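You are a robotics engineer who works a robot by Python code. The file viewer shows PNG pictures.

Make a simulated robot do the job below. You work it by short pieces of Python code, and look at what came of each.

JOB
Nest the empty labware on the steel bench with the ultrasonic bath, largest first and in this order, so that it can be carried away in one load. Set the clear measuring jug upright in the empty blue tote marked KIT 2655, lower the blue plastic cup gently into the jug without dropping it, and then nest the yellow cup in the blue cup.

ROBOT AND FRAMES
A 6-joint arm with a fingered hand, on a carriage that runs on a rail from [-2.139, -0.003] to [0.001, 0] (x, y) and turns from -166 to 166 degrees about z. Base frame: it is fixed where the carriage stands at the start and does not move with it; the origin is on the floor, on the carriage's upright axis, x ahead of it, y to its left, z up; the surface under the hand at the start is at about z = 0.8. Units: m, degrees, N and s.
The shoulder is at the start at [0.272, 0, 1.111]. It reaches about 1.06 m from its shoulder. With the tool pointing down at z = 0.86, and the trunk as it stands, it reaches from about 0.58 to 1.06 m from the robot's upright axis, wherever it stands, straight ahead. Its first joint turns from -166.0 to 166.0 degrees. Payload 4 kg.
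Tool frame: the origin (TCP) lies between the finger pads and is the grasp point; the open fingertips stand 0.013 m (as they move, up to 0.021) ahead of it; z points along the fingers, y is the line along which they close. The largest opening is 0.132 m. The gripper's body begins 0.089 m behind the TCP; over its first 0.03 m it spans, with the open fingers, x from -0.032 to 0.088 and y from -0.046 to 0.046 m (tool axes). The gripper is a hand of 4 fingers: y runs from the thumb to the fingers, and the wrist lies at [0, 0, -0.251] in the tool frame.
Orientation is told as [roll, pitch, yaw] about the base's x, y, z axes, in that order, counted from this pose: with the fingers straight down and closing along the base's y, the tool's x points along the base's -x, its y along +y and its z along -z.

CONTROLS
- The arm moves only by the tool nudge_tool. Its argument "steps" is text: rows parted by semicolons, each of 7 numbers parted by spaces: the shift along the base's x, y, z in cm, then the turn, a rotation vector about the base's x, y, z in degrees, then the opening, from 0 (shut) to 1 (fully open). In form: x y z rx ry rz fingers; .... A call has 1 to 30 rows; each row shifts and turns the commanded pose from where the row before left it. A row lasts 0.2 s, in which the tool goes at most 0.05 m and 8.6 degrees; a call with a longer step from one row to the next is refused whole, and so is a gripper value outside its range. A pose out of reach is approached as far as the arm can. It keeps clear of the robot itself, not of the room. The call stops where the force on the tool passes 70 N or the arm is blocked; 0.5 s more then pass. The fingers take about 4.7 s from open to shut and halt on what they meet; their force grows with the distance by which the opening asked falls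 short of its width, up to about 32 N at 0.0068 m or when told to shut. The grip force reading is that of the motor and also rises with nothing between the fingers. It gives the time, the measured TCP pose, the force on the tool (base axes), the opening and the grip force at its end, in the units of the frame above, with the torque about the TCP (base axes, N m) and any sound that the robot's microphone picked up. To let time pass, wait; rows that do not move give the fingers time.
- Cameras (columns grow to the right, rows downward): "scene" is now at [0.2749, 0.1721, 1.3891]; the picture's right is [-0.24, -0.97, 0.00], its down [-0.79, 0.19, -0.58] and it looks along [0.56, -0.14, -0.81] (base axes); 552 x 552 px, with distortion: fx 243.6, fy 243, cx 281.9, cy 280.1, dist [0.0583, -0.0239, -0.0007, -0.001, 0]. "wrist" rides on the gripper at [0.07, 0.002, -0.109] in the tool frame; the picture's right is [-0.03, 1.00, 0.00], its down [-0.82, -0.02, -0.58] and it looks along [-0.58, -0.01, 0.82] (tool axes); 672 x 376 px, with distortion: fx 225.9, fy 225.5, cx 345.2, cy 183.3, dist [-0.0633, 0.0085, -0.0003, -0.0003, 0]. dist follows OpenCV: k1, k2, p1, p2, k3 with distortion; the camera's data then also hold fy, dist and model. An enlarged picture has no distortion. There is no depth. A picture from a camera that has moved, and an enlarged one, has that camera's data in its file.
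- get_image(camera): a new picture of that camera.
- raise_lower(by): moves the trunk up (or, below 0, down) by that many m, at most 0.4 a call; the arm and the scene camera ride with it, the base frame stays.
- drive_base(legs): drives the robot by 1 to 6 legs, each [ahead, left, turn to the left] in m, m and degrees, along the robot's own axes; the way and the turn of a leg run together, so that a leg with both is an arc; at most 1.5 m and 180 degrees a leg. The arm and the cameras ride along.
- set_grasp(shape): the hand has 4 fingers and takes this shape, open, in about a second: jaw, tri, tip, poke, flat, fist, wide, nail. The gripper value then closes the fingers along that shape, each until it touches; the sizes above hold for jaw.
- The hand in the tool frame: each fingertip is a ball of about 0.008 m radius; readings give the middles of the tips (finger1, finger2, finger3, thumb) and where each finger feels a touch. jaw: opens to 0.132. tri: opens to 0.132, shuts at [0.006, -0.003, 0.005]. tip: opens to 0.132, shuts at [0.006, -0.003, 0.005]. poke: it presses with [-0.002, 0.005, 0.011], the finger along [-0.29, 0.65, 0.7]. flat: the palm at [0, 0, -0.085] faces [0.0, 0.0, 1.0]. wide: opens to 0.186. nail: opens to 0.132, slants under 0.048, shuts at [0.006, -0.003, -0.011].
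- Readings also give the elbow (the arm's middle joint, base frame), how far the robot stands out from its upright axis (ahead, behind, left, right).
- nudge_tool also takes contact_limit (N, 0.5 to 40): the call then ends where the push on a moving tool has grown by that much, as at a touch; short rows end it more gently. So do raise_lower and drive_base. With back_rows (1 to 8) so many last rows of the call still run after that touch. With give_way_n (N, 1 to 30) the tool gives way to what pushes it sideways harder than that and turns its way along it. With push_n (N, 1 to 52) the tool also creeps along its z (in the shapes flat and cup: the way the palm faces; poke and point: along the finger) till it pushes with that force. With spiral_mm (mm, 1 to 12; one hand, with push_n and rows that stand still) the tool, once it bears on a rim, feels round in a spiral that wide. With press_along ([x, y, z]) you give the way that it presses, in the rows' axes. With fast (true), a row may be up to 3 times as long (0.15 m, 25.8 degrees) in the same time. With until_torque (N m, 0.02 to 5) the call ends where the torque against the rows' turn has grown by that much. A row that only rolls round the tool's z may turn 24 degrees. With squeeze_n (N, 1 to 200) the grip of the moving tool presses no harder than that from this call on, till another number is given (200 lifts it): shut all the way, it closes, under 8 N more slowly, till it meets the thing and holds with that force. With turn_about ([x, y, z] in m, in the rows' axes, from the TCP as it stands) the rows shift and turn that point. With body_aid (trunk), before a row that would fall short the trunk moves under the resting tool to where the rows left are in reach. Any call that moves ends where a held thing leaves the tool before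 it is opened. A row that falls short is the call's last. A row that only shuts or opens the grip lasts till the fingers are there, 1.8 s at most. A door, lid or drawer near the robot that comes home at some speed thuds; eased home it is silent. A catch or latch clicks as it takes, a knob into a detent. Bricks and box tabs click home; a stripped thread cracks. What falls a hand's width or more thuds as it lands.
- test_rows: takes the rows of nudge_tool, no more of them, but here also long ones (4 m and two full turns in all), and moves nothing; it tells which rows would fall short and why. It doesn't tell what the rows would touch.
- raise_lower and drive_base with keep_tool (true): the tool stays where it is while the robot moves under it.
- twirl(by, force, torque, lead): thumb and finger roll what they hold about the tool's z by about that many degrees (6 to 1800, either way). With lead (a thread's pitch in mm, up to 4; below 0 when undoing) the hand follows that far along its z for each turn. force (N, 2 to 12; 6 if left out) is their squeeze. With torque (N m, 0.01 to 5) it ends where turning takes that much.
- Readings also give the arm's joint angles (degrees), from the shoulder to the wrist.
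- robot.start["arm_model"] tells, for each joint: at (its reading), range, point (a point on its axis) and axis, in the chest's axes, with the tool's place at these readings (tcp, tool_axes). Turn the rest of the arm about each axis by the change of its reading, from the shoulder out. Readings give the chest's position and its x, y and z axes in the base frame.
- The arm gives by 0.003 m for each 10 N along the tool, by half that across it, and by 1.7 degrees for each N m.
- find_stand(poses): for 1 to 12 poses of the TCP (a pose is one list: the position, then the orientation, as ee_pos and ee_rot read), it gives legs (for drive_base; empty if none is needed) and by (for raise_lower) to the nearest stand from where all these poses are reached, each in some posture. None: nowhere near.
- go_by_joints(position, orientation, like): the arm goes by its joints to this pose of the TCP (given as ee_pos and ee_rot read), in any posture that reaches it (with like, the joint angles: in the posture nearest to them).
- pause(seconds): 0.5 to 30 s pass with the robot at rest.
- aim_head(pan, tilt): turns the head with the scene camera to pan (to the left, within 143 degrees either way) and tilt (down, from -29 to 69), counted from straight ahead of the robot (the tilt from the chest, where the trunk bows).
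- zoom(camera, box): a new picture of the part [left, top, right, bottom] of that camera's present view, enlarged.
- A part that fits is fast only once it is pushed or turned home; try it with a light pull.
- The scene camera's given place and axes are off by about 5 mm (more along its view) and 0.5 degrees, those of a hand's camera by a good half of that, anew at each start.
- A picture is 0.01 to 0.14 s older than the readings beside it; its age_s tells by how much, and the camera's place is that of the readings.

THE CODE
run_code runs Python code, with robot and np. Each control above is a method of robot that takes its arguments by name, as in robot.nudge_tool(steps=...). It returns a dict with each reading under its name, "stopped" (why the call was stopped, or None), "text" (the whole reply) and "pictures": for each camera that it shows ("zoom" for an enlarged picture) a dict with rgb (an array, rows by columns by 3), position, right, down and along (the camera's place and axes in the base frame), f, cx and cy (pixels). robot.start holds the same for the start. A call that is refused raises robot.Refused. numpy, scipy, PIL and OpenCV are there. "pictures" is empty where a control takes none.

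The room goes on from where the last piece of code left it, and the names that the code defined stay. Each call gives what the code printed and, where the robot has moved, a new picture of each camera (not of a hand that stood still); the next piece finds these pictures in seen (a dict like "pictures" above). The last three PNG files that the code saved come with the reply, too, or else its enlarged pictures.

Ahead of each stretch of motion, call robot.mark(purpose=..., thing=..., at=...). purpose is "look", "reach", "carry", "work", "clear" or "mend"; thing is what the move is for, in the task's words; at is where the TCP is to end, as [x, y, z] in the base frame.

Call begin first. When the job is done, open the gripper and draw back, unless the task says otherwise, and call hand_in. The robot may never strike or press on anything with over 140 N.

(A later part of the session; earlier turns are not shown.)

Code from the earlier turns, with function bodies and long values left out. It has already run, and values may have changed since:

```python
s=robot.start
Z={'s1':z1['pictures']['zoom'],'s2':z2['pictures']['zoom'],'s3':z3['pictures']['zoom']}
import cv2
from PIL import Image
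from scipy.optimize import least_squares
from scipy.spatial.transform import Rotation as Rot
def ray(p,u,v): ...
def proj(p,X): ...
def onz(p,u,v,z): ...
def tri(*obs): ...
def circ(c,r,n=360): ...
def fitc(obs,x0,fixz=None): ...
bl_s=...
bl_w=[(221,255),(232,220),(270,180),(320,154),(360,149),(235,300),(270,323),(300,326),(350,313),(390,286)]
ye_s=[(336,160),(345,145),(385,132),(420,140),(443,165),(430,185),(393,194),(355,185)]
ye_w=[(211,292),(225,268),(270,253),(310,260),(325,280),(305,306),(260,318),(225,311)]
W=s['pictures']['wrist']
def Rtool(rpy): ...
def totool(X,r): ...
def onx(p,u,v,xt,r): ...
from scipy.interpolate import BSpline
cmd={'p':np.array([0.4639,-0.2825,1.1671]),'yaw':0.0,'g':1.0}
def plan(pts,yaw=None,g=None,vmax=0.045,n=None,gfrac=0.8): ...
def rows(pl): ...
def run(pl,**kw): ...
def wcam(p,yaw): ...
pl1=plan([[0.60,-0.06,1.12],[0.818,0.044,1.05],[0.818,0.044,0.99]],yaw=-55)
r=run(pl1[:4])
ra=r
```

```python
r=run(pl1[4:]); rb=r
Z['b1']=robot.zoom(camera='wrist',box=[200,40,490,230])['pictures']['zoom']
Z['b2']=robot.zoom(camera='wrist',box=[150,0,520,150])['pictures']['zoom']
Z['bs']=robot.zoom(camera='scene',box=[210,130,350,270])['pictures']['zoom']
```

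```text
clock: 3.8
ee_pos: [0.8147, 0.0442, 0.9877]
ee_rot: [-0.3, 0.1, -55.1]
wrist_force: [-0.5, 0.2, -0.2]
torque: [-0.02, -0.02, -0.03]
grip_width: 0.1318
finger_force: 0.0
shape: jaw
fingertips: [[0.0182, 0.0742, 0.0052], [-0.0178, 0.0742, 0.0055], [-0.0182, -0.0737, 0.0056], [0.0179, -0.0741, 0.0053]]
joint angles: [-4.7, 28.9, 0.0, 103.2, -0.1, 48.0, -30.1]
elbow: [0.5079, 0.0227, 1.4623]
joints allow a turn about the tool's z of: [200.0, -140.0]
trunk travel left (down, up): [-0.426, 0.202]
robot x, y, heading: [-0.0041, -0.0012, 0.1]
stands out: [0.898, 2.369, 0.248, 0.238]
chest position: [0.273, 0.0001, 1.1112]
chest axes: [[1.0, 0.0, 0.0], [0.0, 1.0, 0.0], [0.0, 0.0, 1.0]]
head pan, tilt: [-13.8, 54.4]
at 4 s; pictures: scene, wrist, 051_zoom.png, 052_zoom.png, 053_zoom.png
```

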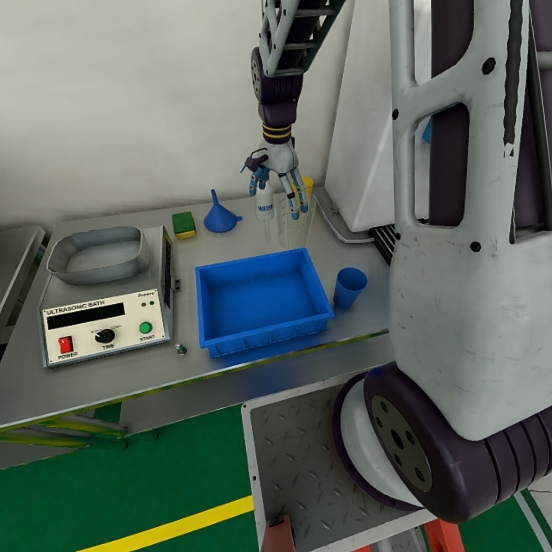

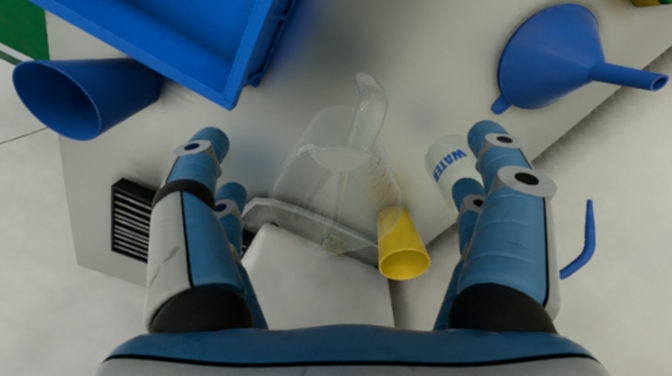

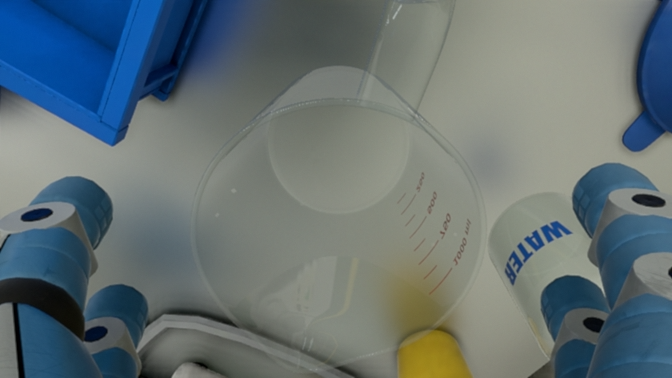

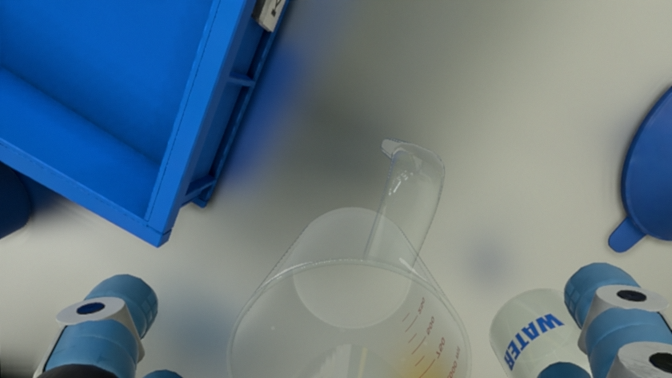

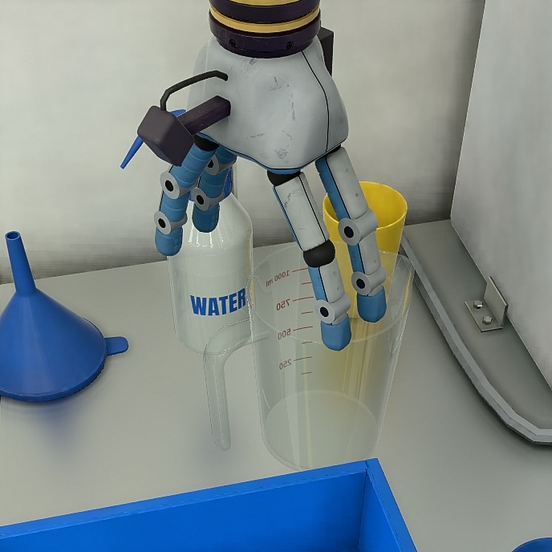

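```python
Wb=seen['wrist'];Sb=seen['scene']
Z['j2']=robot.zoom(camera='scene',box=[240,180,332,272])['pictures']['zoom']
Z['b3']=robot.zoom(camera='wrist',box=[215,130,460,267])['pictures']['zoom']
Z['lab']=robot.zoom(camera='wrist',box=[240,0,330,50])['pictures']['zoom']
def enh(p,name,lo=70,k=2.5):
    im=np.clip((p['rgb'].astype(float)-lo)*k,0,255).astype(np.uint8)
    Image.fromarray(im).resize((im.shape[1]*2,im.shape[0]*2),Image.BICUBIC).save(name)
enh(Z['j2'],'j2.png',70,2.2);enh(Z['b3'],'b3.png',70,3);enh(Z['lab'],'lab.png',0,1.5)
```

```text
at 4 s; pictures: j2.png, b3.png, lab.png
```

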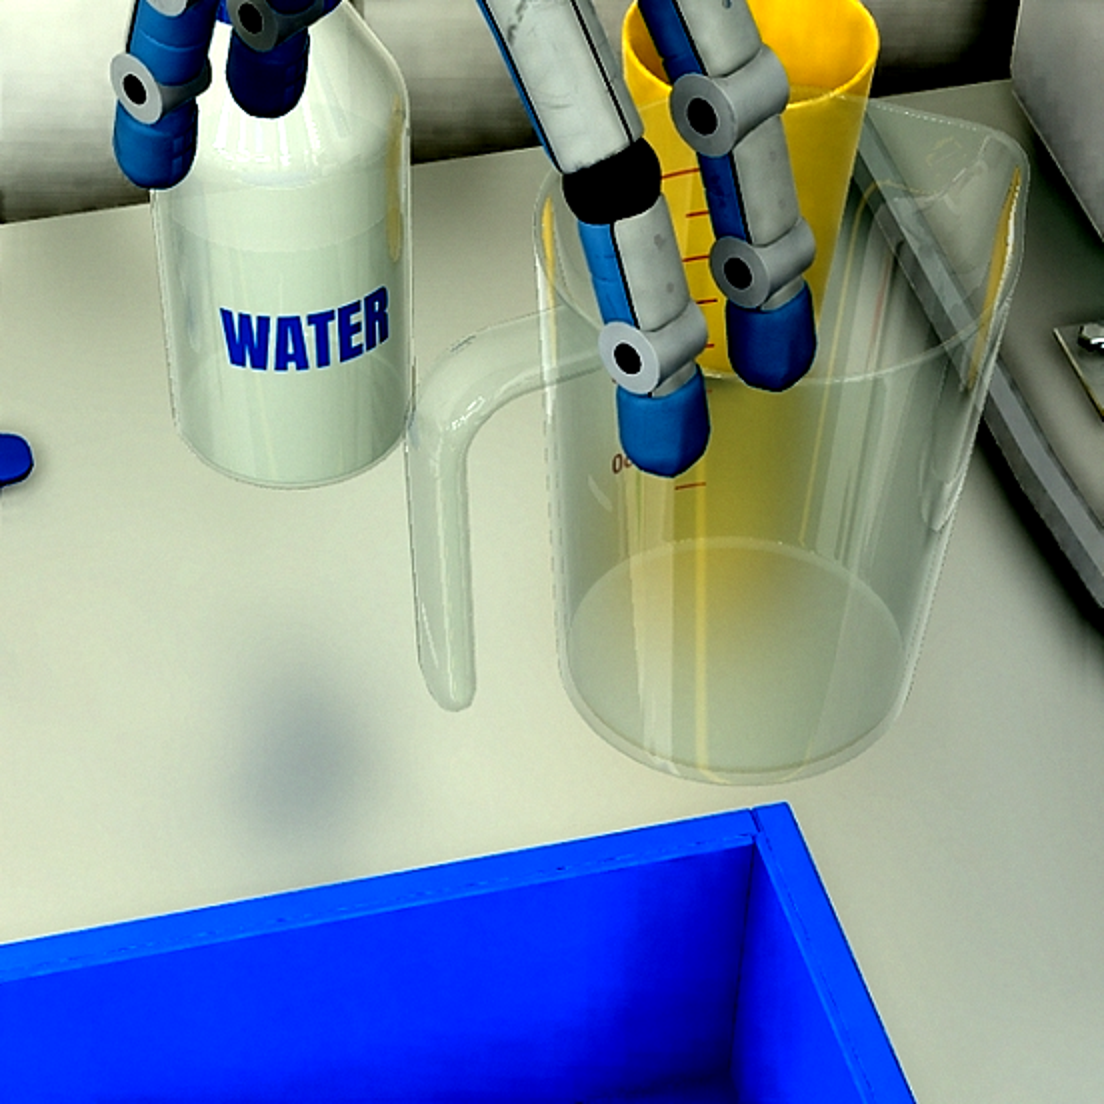

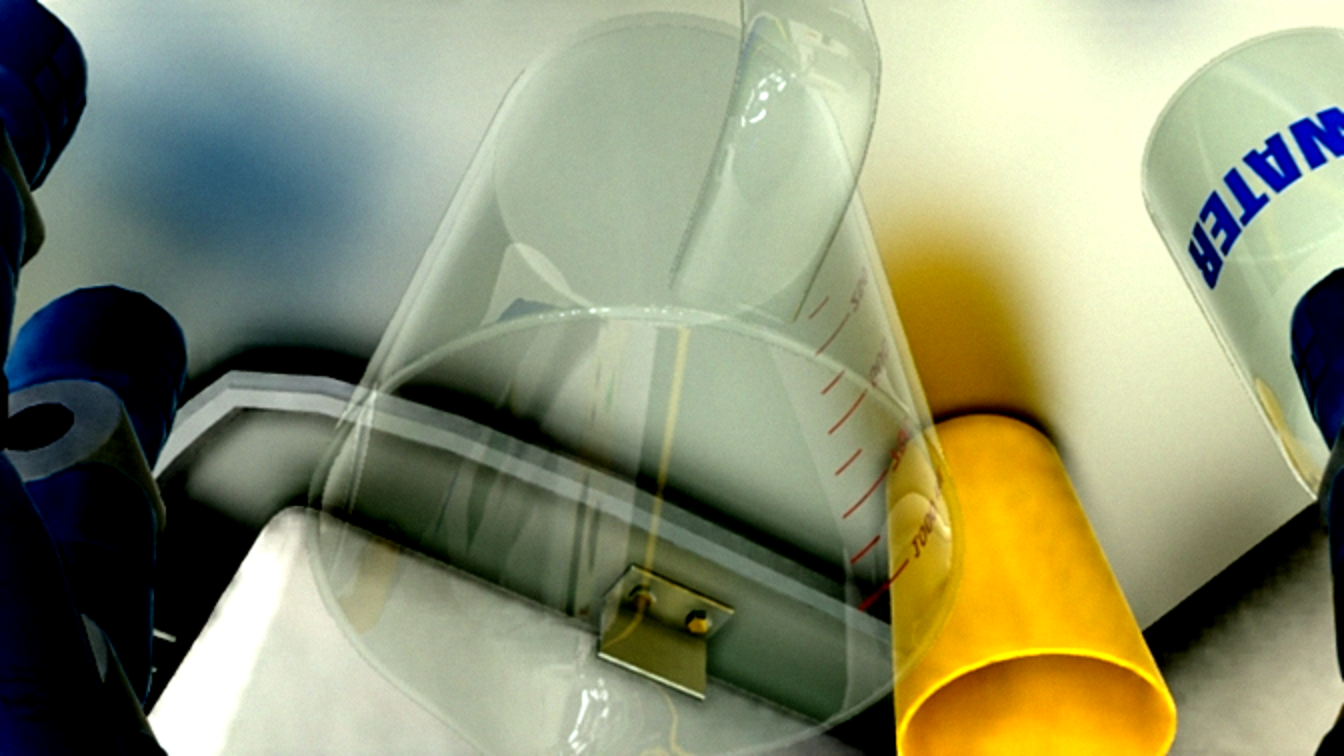

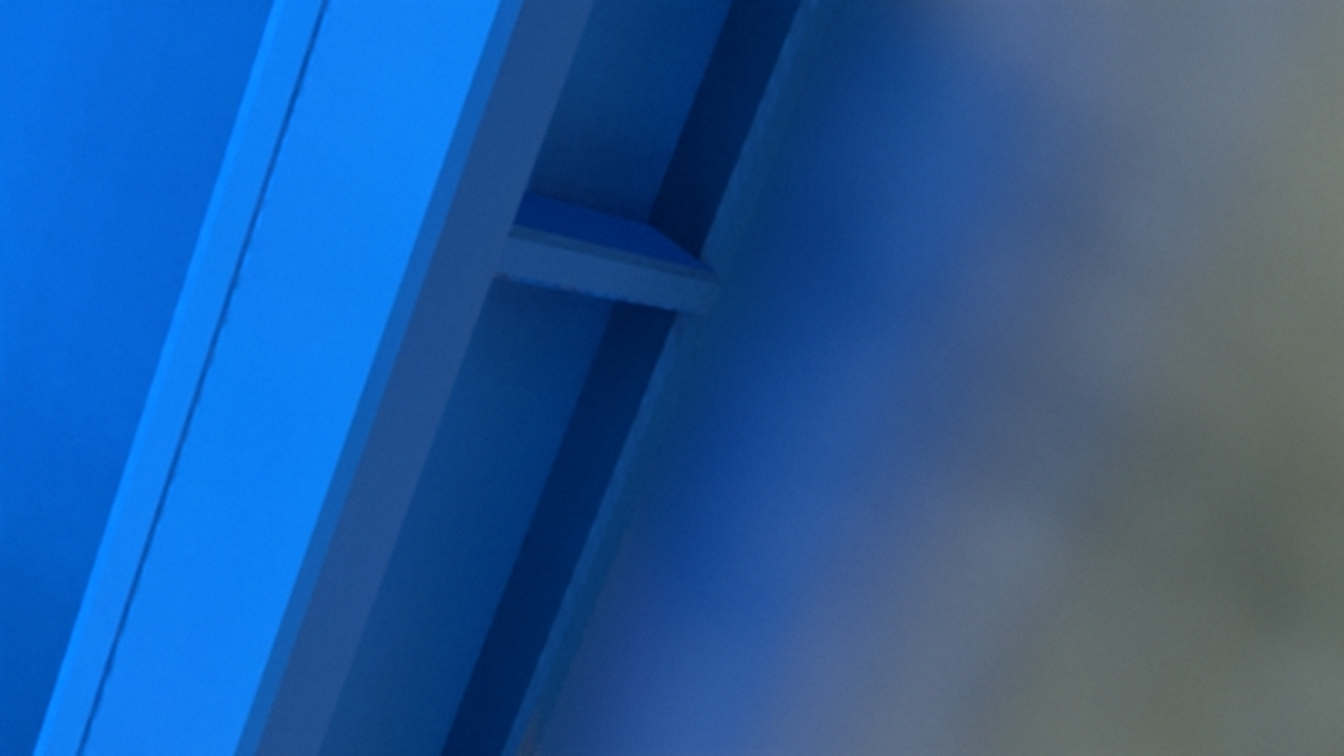

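```python
rm_s=np.array([(533,225),(541,185),(545,275),(575,315),(720,378),(830,381),(900,368),(960,340),(660,100),(870,98)])/2
rm_w=np.array([(307,520),(322,455),(375,385),(450,340),(540,312),(640,304),(740,314),(830,348),(900,398),(945,460),(965,540),(950,620),(900,685),(830,730),(320,590),(365,665),(430,725)])/2
fl_s=np.array([(567,655),(590,590),(650,553),(720,543),(800,555),(865,595),(900,660),(880,720),(820,760),(750,771),(670,759),(600,718)])/2
fl_w=np.array([(495,170),(515,100),(570,47),(660,25),(730,35),(510,232),(560,288),(830,110),(845,170),(780,290)])/2
print('rim',fitc([(Z['j2'],rm_s),(Z['b3'],rm_w)],[.85,-.02,.945,.058]))
print('floor',fitc([(Z['j2'],fl_s),(Z['b3'],fl_w)],[.85,-.02,.8,.048]))
for z in (.94,.945,.95): print(z,fitc([(Z['j2'],rm_s)],[.85,-.02,z,.058],z),fitc([(Z['b3'],rm_w)],[.85,-.02,z,.058],z))
for z in (.80,.805): print(z,fitc([(Z['j2'],fl_s)],[.85,-.02,z,.058],z),fitc([(Z['b3'],fl_w)],[.85,-.02,z,.058],z))
print('handle end',tri((Z['j2'],225,350),(Wb,360,75)),'spout',onz(Z['j2'],510,72,.945))
import time; time.sleep(1)
Z['j3']=robot.zoom(camera='scene',box=[240,180,332,272])['pictures']['zoom']
d=np.abs(cv2.GaussianBlur(Z['j3']['rgb'].astype(float),(0,0),1.5)-cv2.GaussianBlur(Z['j2']['rgb'].astype(float),(0,0),1.5));print(d.mean(),d.max())
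```

```text
rim (array([ 0.8575, -0.048 ,  0.9424,  0.0619]), np.float64(0.010224634370976336))
floor (array([ 0.8583, -0.0452,  0.7965,  0.0479]), np.float64(0.008505536267305581))
0.94 (array([ 0.8569, -0.0407,  0.9005,  0.0598]), np.float64(0.0007153202861333793)) (array([ 0.8612, -0.0547, -0.3488,  0.0634]), np.float64(0.003196222544761901))
0.945 (array([ 0.8504, -0.0383,  0.9401,  0.0592]), np.float64(0.0007073575494525031)) (array([ 0.8584, -0.0497,  0.9452,  0.0613]), np.float64(0.003094333792552223))
0.95 (array([ 0.8439, -0.0359,  0.95  ,  0.0585]), np.float64(0.0006993831877591394)) (array([ 0.8557, -0.0447,  0.9111,  0.0593]), np.float64(0.002992551377418974))
0.8 (array([ 0.8536, -0.0382,  0.8   ,  0.0468]), np.float64(0.0011606591424110427)) (array([ 0.8604, -0.0506,  4.306 ,  0.0493]), np.float64(0.0009801334124409714))
0.805 (array([ 0.8487, -0.0364,  0.805 ,  0.0464]), np.float64(0.0011507743436846296)) (array([ 0.859 , -0.048 ,  0.8051,  0.0484]), np.float64(0.0009636318885357376))
handle end (array([0.8098, 0.0649, 0.8461]), [0.0104, 0.0104]) spout [ 0.8679 -0.1078  0.945 ]
0.2617953219247102 1.4738225089109562
at 4 s; pictures: 058_zoom.png
```

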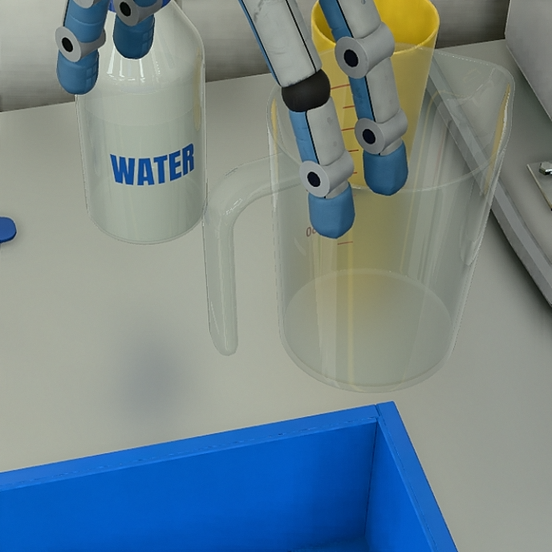

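```python
Z['by']=robot.zoom(camera='wrist',box=[330,200,480,286])['pictures']['zoom']
Z['bb']=robot.zoom(camera='wrist',box=[0,25,260,170])['pictures']['zoom']
Z['bj']=robot.zoom(camera='wrist',box=[160,62,530,270])['pictures']['zoom']
enh(Z['by'],'by.png',0,1.2);enh(Z['bb'],'bb.png',0,1.6);enh(Z['bj'],'bj.png',50,2.3)
```

```text
at 4 s; pictures: by.png, bb.png, bj.png
```

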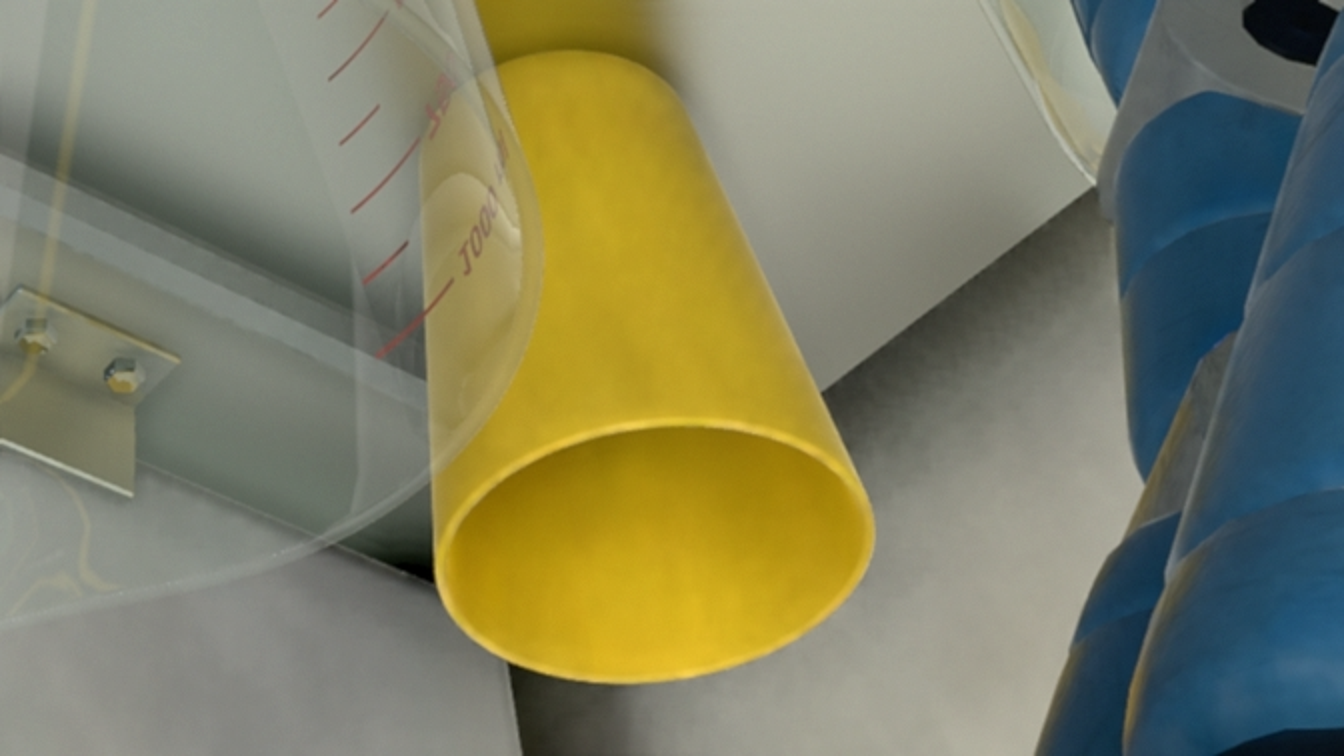

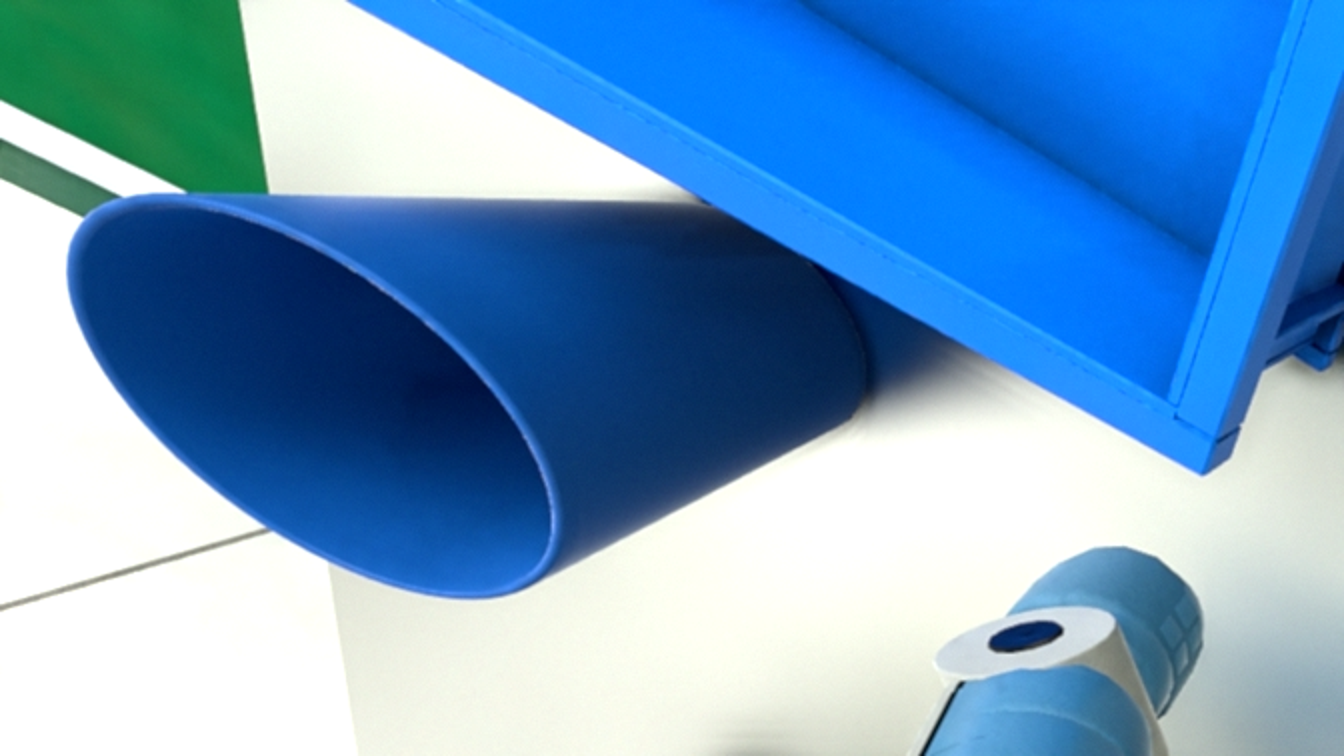

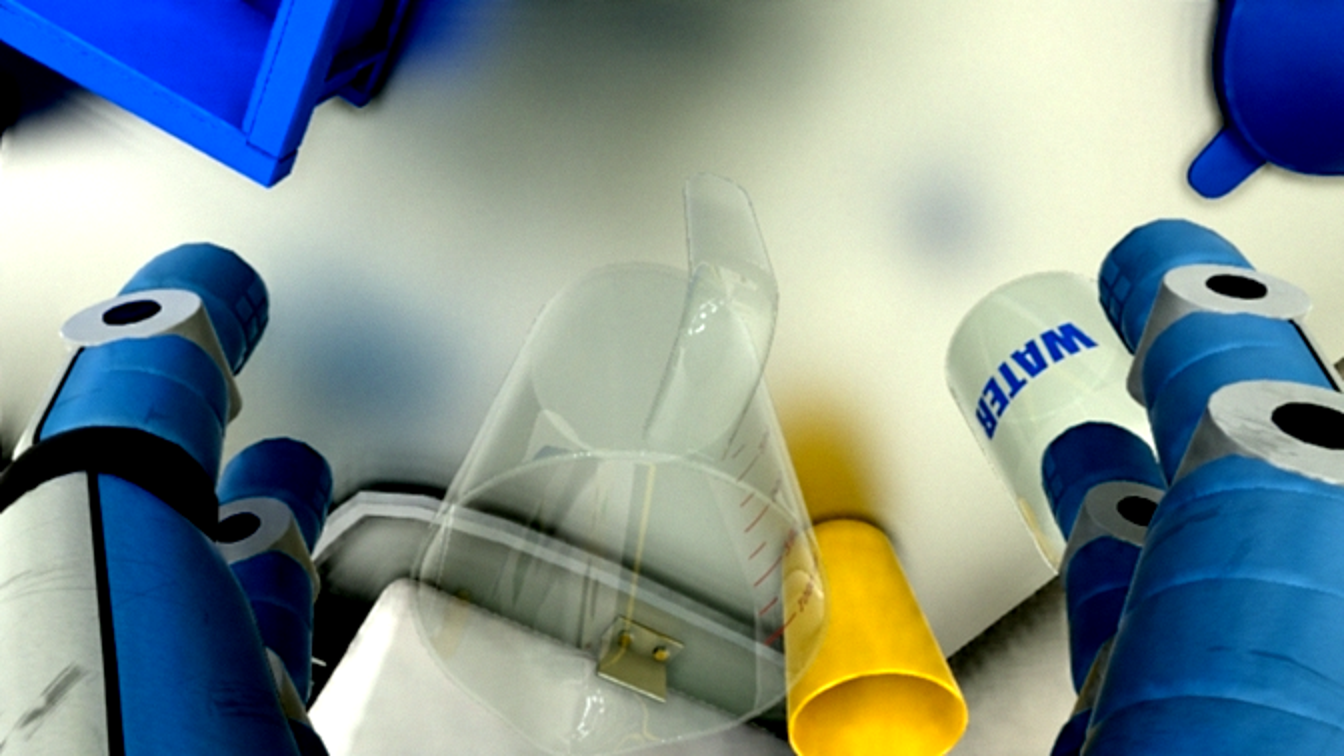

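```python
def corr(p,c):
    B=np.stack([p['right'],p['down'],p['along']],1); q=dict(p)
    q['position']=p['position']+B@c[:3]; B2=B@Rot.from_rotvec(c[3:6]).as_matrix()
    q['right'],q['down'],q['along']=B2.T; return q
isS=lambda p: p['rgb'].shape[1]==552
h=lambda a: np.array(a,float)/2
circs={'blue':([.58,-.082,.9,.037],[('s3',bl_s),('w3',bl_w),('a3',[(202,232),(215,172),(260,114),(320,82),(370,77),(430,99),(465,147),(472,192),(455,257),(400,322),(320,351),(260,338),(215,292)]),('bb',h([(67,270),(90,213),(160,193),(270,217),(400,288),(500,380),(565,510),(545,578),(475,600),(370,578),(230,502),(110,382)]))]),
 'yellow':([1.0,-.081,.9,.037],[('s1',ye_s),('w2',ye_w),('a2',[(251,266),(270,234),(310,215),(355,210),(400,224),(417,249),(400,281),(360,301),(315,307),(270,296)]),('by',h([(435,570),(470,500),(570,440),(690,418),(800,438),(862,490),(875,540),(830,620),(740,668),(630,685),(520,667),(455,622)]))]),
 'jug':([.855,-.04,.945,.059],[('j2',rm_s),('b3',rm_w[[0,1,2,3,4,5,6,7,8,9,10,11,14]])]),
 'jfloor':([.855,-.04,.803,.047],[('j2',fl_s),('b3',fl_w)])}
pts={'FL':([.5,.295,.887],[('s2',55,378),('w1',644,88)]),'FR':([.5,-.008,.886],[('s2',427,292),('w1',238,97),('a1',337,57)]),'BL':([.72,.296,.887],[('s2',41,159),('w1',458,316)]),
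 'BR':([.72,-.005,.886],[('s2',346,103),('j2',394,401),('bb',601,238),('a1',322,357)]),
 'bolt1':([.92,-.19,.805],[('by',17.5,169),('a2',57,51),('bs',486,320)]),'bolt2':([.94,-.19,.805],[('by',62.5,189),('a2',65,84),('bs',478,304)])}
# finger dots: (sx,sy,joint)
dots=[('ah',ra,-1,1,1,301,684),('ah',ra,-1,1,0,177,817),('ah',ra,1,1,1,373,787),('ah',ra,1,1,0,236,920),('ah',ra,-1,-1,1,853,676),('ah',ra,-1,-1,0,793,810),('ah',ra,1,-1,0,892,912),
('j2',rb,1,1,0,132,88),('j2',rb,-1,1,0,250,15),('j2',rb,1,-1,0,627,355),('j2',rb,-1,-1,0,737,270),('j2',rb,-1,-1,1,702,116),
('bj',rb,1,-1,0,131,312),('bj',rb,-1,-1,0,234,527),('bj',rb,1,1,0,1236,286),('bj',rb,-1,1,0,1141,511),('w1',s,1,1,1,578,544),('f',s,-1,1,0,740,584),('f',s,1,1,0,1030,798)]
cn=list(circs);pn=list(pts)
x0=np.r_[np.zeros(12),[.009,.074,-.016,.062,-.047],np.concatenate([circs[k][0] for k in cn]),np.concatenate([pts[k][0] for k in pn])]
def F(x):
    C={k:corr(p,x[:6] if isS(p) else x[6:12]) for k,p in Z.items()};res=[]
    res+=list(x[:6]/[.005,.005,.008,.009,.009,.009])+list(x[6:12]/[.003,.003,.005,.005,.005,.005])
    a=x[12:17]
    for k,rr,sx,sy,j,u,v in dots:
        X=np.array(rr['ee_pos'])+Rtool(rr['ee_rot'])@[sx*.018+a[0],sy*a[1+2*j],a[2+2*j]]
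        res+=list((proj(C[k],X)[0]-[u/2,v/2])/1.5)
    i=17
    for k in cn:
        c=x[i:i+4];i+=4
        for im,pp in circs[k][1]:
            for u,v in pp:
                X=onz(C[im],u,v,c[2]);d=X[:2]-c[:2];n=np.linalg.norm(d);t=np.r_[-d[1],d[0],0]/n
                Y=np.r_[c[:2]+d/n*c[3],c[2]];q=proj(C[im],[Y,Y+1e-4*t]);tt=q[1]-q[0];tt/=np.linalg.norm(tt)
                res.append(((u-q[0,0])*tt[1]-(v-q[0,1])*tt[0])/1.5)
    for k in pn:
        for im,u,v in pts[k][1]: res+=list((proj(C[im],x[i:i+3])[0]-[u,v])/1.5)
        i+=3
    return np.array(res)
sol=least_squares(F,x0,loss='soft_l1',x_scale=0.003);x=sol.x
cS,cW=x[:6],x[6:12]
print('rms',np.sqrt(np.mean(sol.fun**2)),np.abs(sol.fun).max());print(cS,cW,x[12:17])
for i,k in enumerate(cn):print(k,x[17+4*i:21+4*i])
for i,k in enumerate(pn):print(k,x[33+3*i:36+3*i])
cc=lambda p: corr(p,cS if isS(p) else cW)
print('handle end',tri((cc(Z['j2']),225,348),(cc(Z['bj']),357,100)),'spout',onz(cc(Z['j2']),510,72,x[27]))
```

```text
rms 1.0371538994268727 9.036965213146042
[-0.0026 -0.0031  0.0056  0.0035  0.0152  0.0008] [ 0.0002  0.0016  0.0032  0.0065 -0.0088  0.0002] [ 0.0068  0.0701 -0.0173  0.0591 -0.049 ]
blue [ 0.5812 -0.0883  0.9     0.0369]
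yellow [ 1.0027 -0.0915  0.8989  0.0368]
jug [ 0.8566 -0.049   0.9442  0.0595]
jfloor [ 0.8566 -0.0498  0.8025  0.0475]
FL [0.5041 0.2868 0.8855]
FR [ 0.501  -0.0129  0.8904]
BL [0.7218 0.2862 0.8876]
BR [ 0.7206 -0.0136  0.889 ]
bolt1 [ 0.9374 -0.1975  0.8054]
bolt2 [ 0.9618 -0.1978  0.8055]
handle end (array([0.8345, 0.0368, 0.8271]), [0.0023, 0.0023]) spout [ 0.8742 -0.1189  0.9442]
at 4 s; pictures: none, as the robot has not moved
```

```python
def sync(r): cmd.update(p=np.array(r['ee_pos']))
sync(rb)
robot.mark(purpose='reach',thing='clear measuring jug',at=[0.856,-0.048,0.927])
r=run(plan([[0.852,-0.040,0.985],[0.856,-0.048,0.972]],yaw=-62,vmax=0.035)); rc=r
Z['c1']=robot.zoom(camera='wrist',box=[160,50,530,258])['pictures']['zoom']
Z['cs']=robot.zoom(camera='scene',box=[245,175,337,267])['pictures']['zoom']
def ov(p,name,cs,lo=50,k=2.2):
    im=np.clip((p['rgb'].astype(float)-lo)*k,0,255).astype(np.uint8); im=cv2.resize(im,None,fx=2,fy=2,interpolation=cv2.INTER_CUBIC)
    for c in cs:
        for u,v in proj(cc(p),circ(c[:3],c[3],36)): cv2.circle(im,(int(round(u*2)),int(round(v*2))),2,(255,0,0),-1)
    Image.fromarray(im).save(name)
J=[x[25:29],x[29:33]]
ov(Z['c1'],'c1.png',J);ov(Z['cs'],'cs.png',J)
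```

```text
clock: 5.9
ee_pos: [0.8555, -0.0495, 0.973]
ee_rot: [-0.1, -0.1, -61.9]
wrist_force: [1.5, 0.3, -0.3]
torque: [0.03, 0.02, -0.01]
grip_width: 0.1318
finger_force: 0.1
shape: jaw
fingertips: [[0.0182, 0.0742, 0.0052], [-0.0178, 0.0742, 0.0055], [-0.0182, -0.0737, 0.0056], [0.0179, -0.0741, 0.0053]]
joint angles: [4.7, 34.6, 0.0, 95.8, -0.2, 49.6, -32.7]
elbow: [0.5438, -0.0237, 1.4354]
joints allow a turn about the tool's z of: [200.0, -140.0]
trunk travel left (down, up): [-0.426, 0.202]
robot x, y, heading: [-0.0041, -0.0012, 0.1]
stands out: [0.942, 2.369, 0.248, 0.238]
chest position: [0.273, 0.0001, 1.1112]
chest axes: [[1.0, 0.0, 0.0], [0.0, 1.0, 0.0], [0.0, 0.0, 1.0]]
head pan, tilt: [-13.8, 54.4]
at 6 s; pictures: scene, wrist, c1.png, cs.png
```

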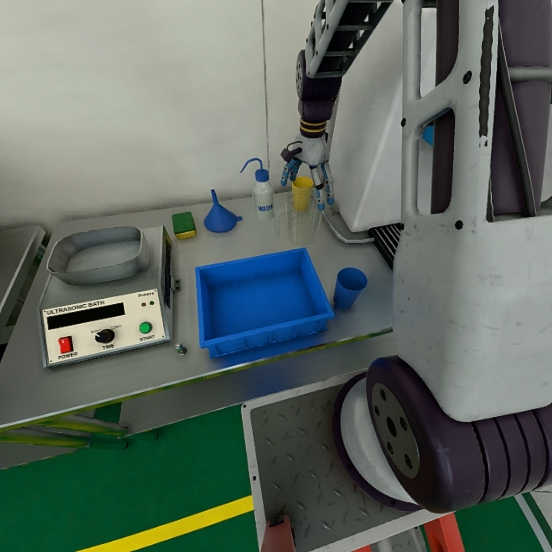

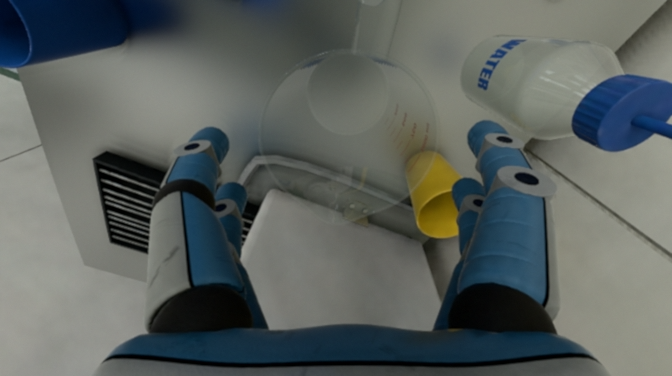

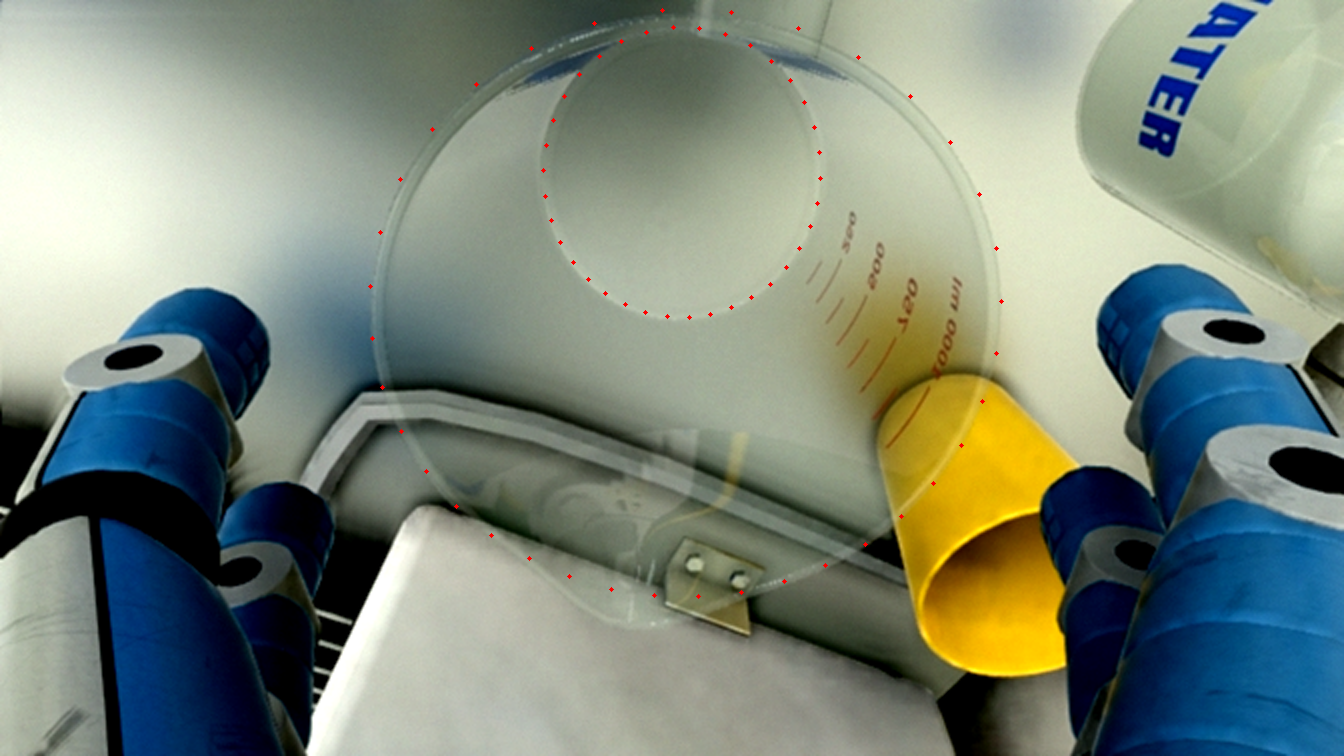

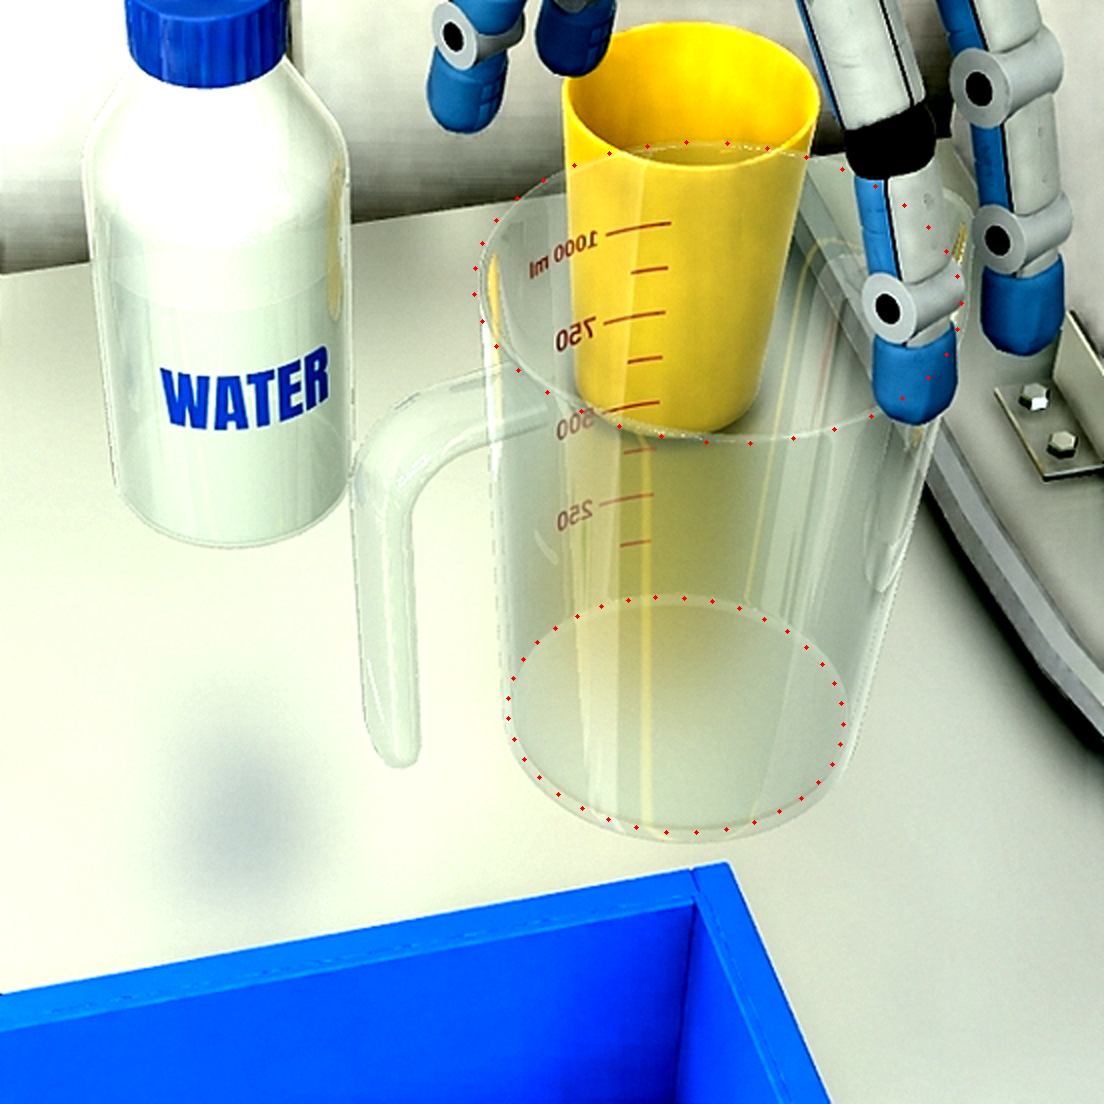

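```python
sync(rc)
r=run(plan([[0.8566,-0.0492,0.930]],n=4))
if not r['stopped'] and np.linalg.norm(r['wrist_force'])<4:
    r=run([(cmd['p'],cmd['yaw'],0.0)],squeeze_n=16)
rd=r
Z['ds']=robot.zoom(camera='scene',box=[245,165,345,265])['pictures']['zoom']
```

```text
clock: 7.1
ee_pos: [0.8596, -0.0491, 0.9309]
ee_rot: [-0.1, -0.1, -61.9]
wrist_force: [-0.1, -0.2, -0.7]
torque: [0.01, -0.02, -0.01]
grip_width: 0.1318
finger_force: 0.1
shape: jaw
fingertips: [[0.0182, 0.0742, 0.0052], [-0.0178, 0.0742, 0.0055], [-0.0182, -0.0737, 0.0056], [0.0179, -0.0741, 0.0053]]
joint angles: [4.7, 38.3, 0.0, 96.6, -0.2, 45.1, -32.5]
elbow: [0.564, -0.0231, 1.4188]
joints allow a turn about the tool's z of: [200.0, -140.0]
trunk travel left (down, up): [-0.426, 0.202]
robot x, y, heading: [-0.0041, -0.0012, 0.1]
stands out: [0.945, 2.369, 0.248, 0.238]
chest position: [0.273, 0.0001, 1.1112]
chest axes: [[1.0, 0.0, 0.0], [0.0, 1.0, 0.0], [0.0, 0.0, 1.0]]
head pan, tilt: [-13.8, 54.4]
clock: 9.0
ee_pos: [0.8597, -0.049, 0.9311]
ee_rot: [0.0, -0.2, -61.9]
wrist_force: [-0.5, 0.5, 0.1]
mean force: [-0.09, -0.04, 0.16]
torque: [-0.03, -0.1, -0.06]
grip_width: 0.1082
finger_force: 15.8
shape: jaw
fingertips: [[0.0177, 0.0601, 0.0051], [-0.0182, 0.0598, 0.0065], [-0.018, -0.0601, 0.0056], [0.0191, -0.0604, 0.0056]]
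touch: [[0.0167, 0.0558, 0.0067], [-0.0157, 0.0548, 0.0059], [-0.0175, -0.0552, 0.0068], [0.0161, -0.0567, -0.0154]]
joint angles: [4.6, 38.2, 0.0, 96.7, -0.3, 45.0, -32.5]
elbow: [0.564, -0.0231, 1.4188]
joints allow a turn about the tool's z of: [200.0, -140.0]
trunk travel left (down, up): [-0.426, 0.202]
robot x, y, heading: [-0.0041, -0.0012, 0.1]
stands out: [0.938, 2.369, 0.248, 0.238]
chest position: [0.273, 0.0001, 1.1112]
chest axes: [[1.0, 0.0, 0.0], [0.0, 1.0, 0.0], [0.0, 0.0, 1.0]]
head pan, tilt: [-13.8, 54.4]
at 9 s; pictures: scene, wrist, 068_zoom.png
```

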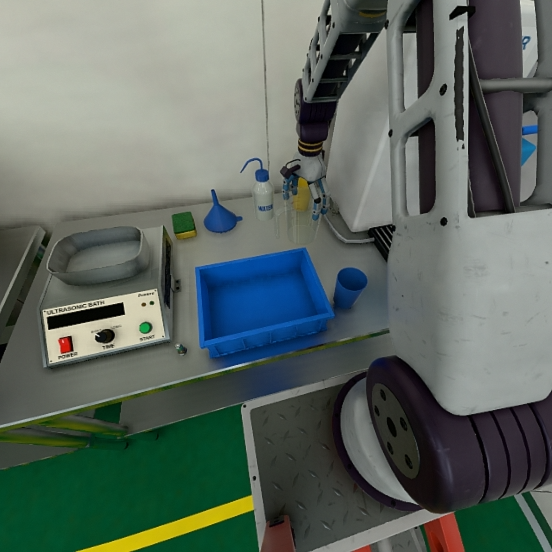

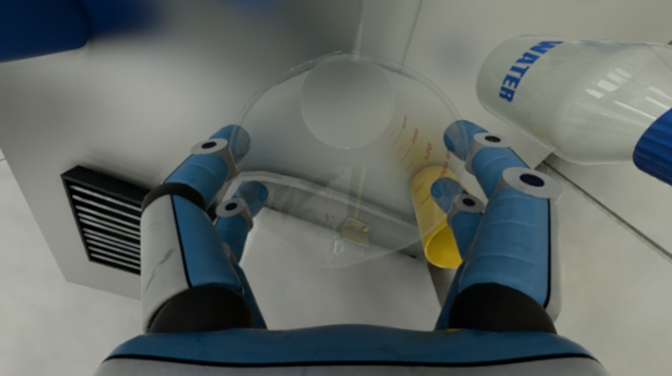

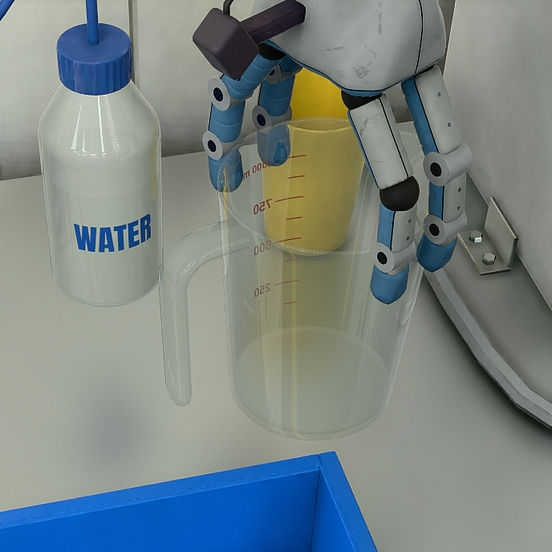

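```python
sync(rd)
robot.mark(purpose='carry',thing='clear measuring jug',at=[0.614,0.125,0.934])
pl=plan([[0.859,-0.049,1.05],[0.74,0.04,1.065],[0.614,0.125,1.06],[0.614,0.125,0.99],[0.614,0.125,0.948]],vmax=0.035)
for p,_,_ in pl: print(p)
r=run(pl); re_=r
Z['es']=robot.zoom(camera='scene',box=[185,190,355,360])['pictures']['zoom']
```

```text
[ 0.8595 -0.0489  0.9426]
[ 0.858  -0.0479  0.9656]
[ 0.8524 -0.0438  0.9993]
[ 0.84   -0.0347  1.0301]
[ 0.8186 -0.0188  1.0514]
[0.7916 0.0014 1.0584]
[0.7639 0.0217 1.0611]
[0.7358 0.0418 1.0626]
[0.7075 0.0616 1.0631]
[0.679  0.0811 1.0626]
[0.6505 0.1004 1.0595]
[0.6239 0.1183 1.0476]
[0.614  0.125  1.0171]
[0.614  0.125  0.9825]
[0.614  0.125  0.9595]
[0.614 0.125 0.948]
clock: 12.7
ee_pos: [0.6141, 0.1251, 0.9458]
ee_rot: [-0.1, -0.2, -61.9]
wrist_force: [0.4, 0.2, -2.9]
torque: [0.0, 0.02, -0.01]
grip_width: 0.1082
finger_force: 15.8
shape: jaw
fingertips: [[0.0177, 0.0601, 0.0051], [-0.0182, 0.0598, 0.0065], [-0.0179, -0.0596, 0.0057], [0.0191, -0.0604, 0.0056]]
touch: [[0.0168, 0.055, 0.0059], [-0.0154, 0.0545, 0.0067], [-0.0176, -0.0549, 0.0058], [0.0157, -0.0571, -0.0149]]
joint angles: [-20.2, 15.1, 0.0, 136.5, -0.3, 28.5, -7.5]
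elbow: [0.4134, 0.053, 1.509]
joints allow a turn about the tool's z of: [180.0, -160.0]
trunk travel left (down, up): [-0.426, 0.202]
robot x, y, heading: [-0.0041, -0.0012, 0.1]
stands out: [0.692, 2.369, 0.248, 0.238]
chest position: [0.273, 0.0001, 1.1112]
chest axes: [[1.0, 0.0, 0.0], [0.0, 1.0, 0.0], [0.0, 0.0, 1.0]]
head pan, tilt: [-13.8, 54.4]
at 13 s; pictures: scene, wrist, 071_zoom.png
```

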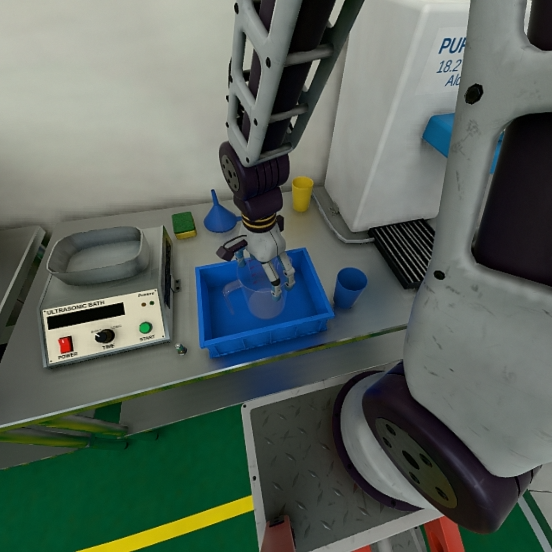

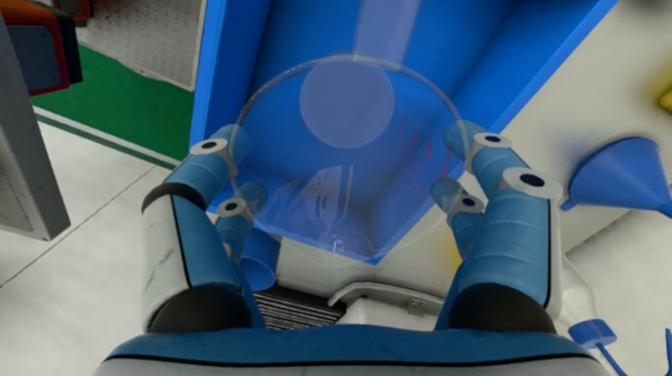

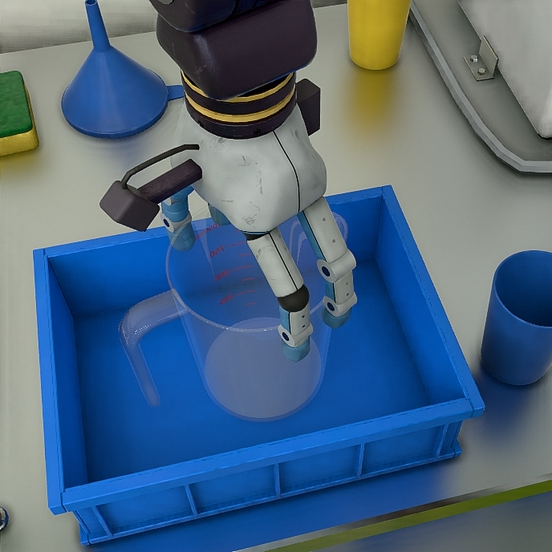

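```python
sync(re_)
def line(dz,n,g=None): return [(cmd['p']+[0,0,dz*(i+1)/n],cmd['yaw'],cmd['g'] if g is None else g) for i in range(n)]
r=run(line(-0.015,8),contact_limit=3.0); rf=r
```

```text
clock: 15.0
ee_pos: [0.6149, 0.1252, 0.9348]
ee_rot: [0.0, -0.2, -61.9]
wrist_force: [-0.1, 0.0, -0.1]
torque: [-0.04, -0.06, 0.02]
grip_width: 0.1082
finger_force: 16.2
shape: jaw
fingertips: [[0.0177, 0.0601, 0.0051], [-0.0182, 0.0598, 0.0065], [-0.0179, -0.0596, 0.0057], [0.0191, -0.0604, 0.0056]]
touch: [[0.0171, 0.0564, 0.0059], [-0.016, 0.0558, 0.0054], [-0.0164, -0.0554, 0.0059], [0.0163, -0.0565, -0.0155]]
joint angles: [-20.3, 16.9, 0.0, 136.7, -0.4, 26.4, -7.4]
elbow: [0.4252, 0.0546, 1.505]
joints allow a turn about the tool's z of: [180.0, -160.0]
trunk travel left (down, up): [-0.426, 0.202]
robot x, y, heading: [-0.0041, -0.0012, 0.1]
stands out: [0.694, 2.369, 0.248, 0.237]
chest position: [0.273, 0.0001, 1.1112]
chest axes: [[1.0, 0.0, 0.0], [0.0, 1.0, 0.0], [0.0, 0.0, 1.0]]
head pan, tilt: [-13.8, 54.4]
stopped in row 8: the force on the tool changed by as much as was asked; the commanded pose now lies on the row's line, as far along as the tool got
at 15 s; pictures: scene, wrist
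```

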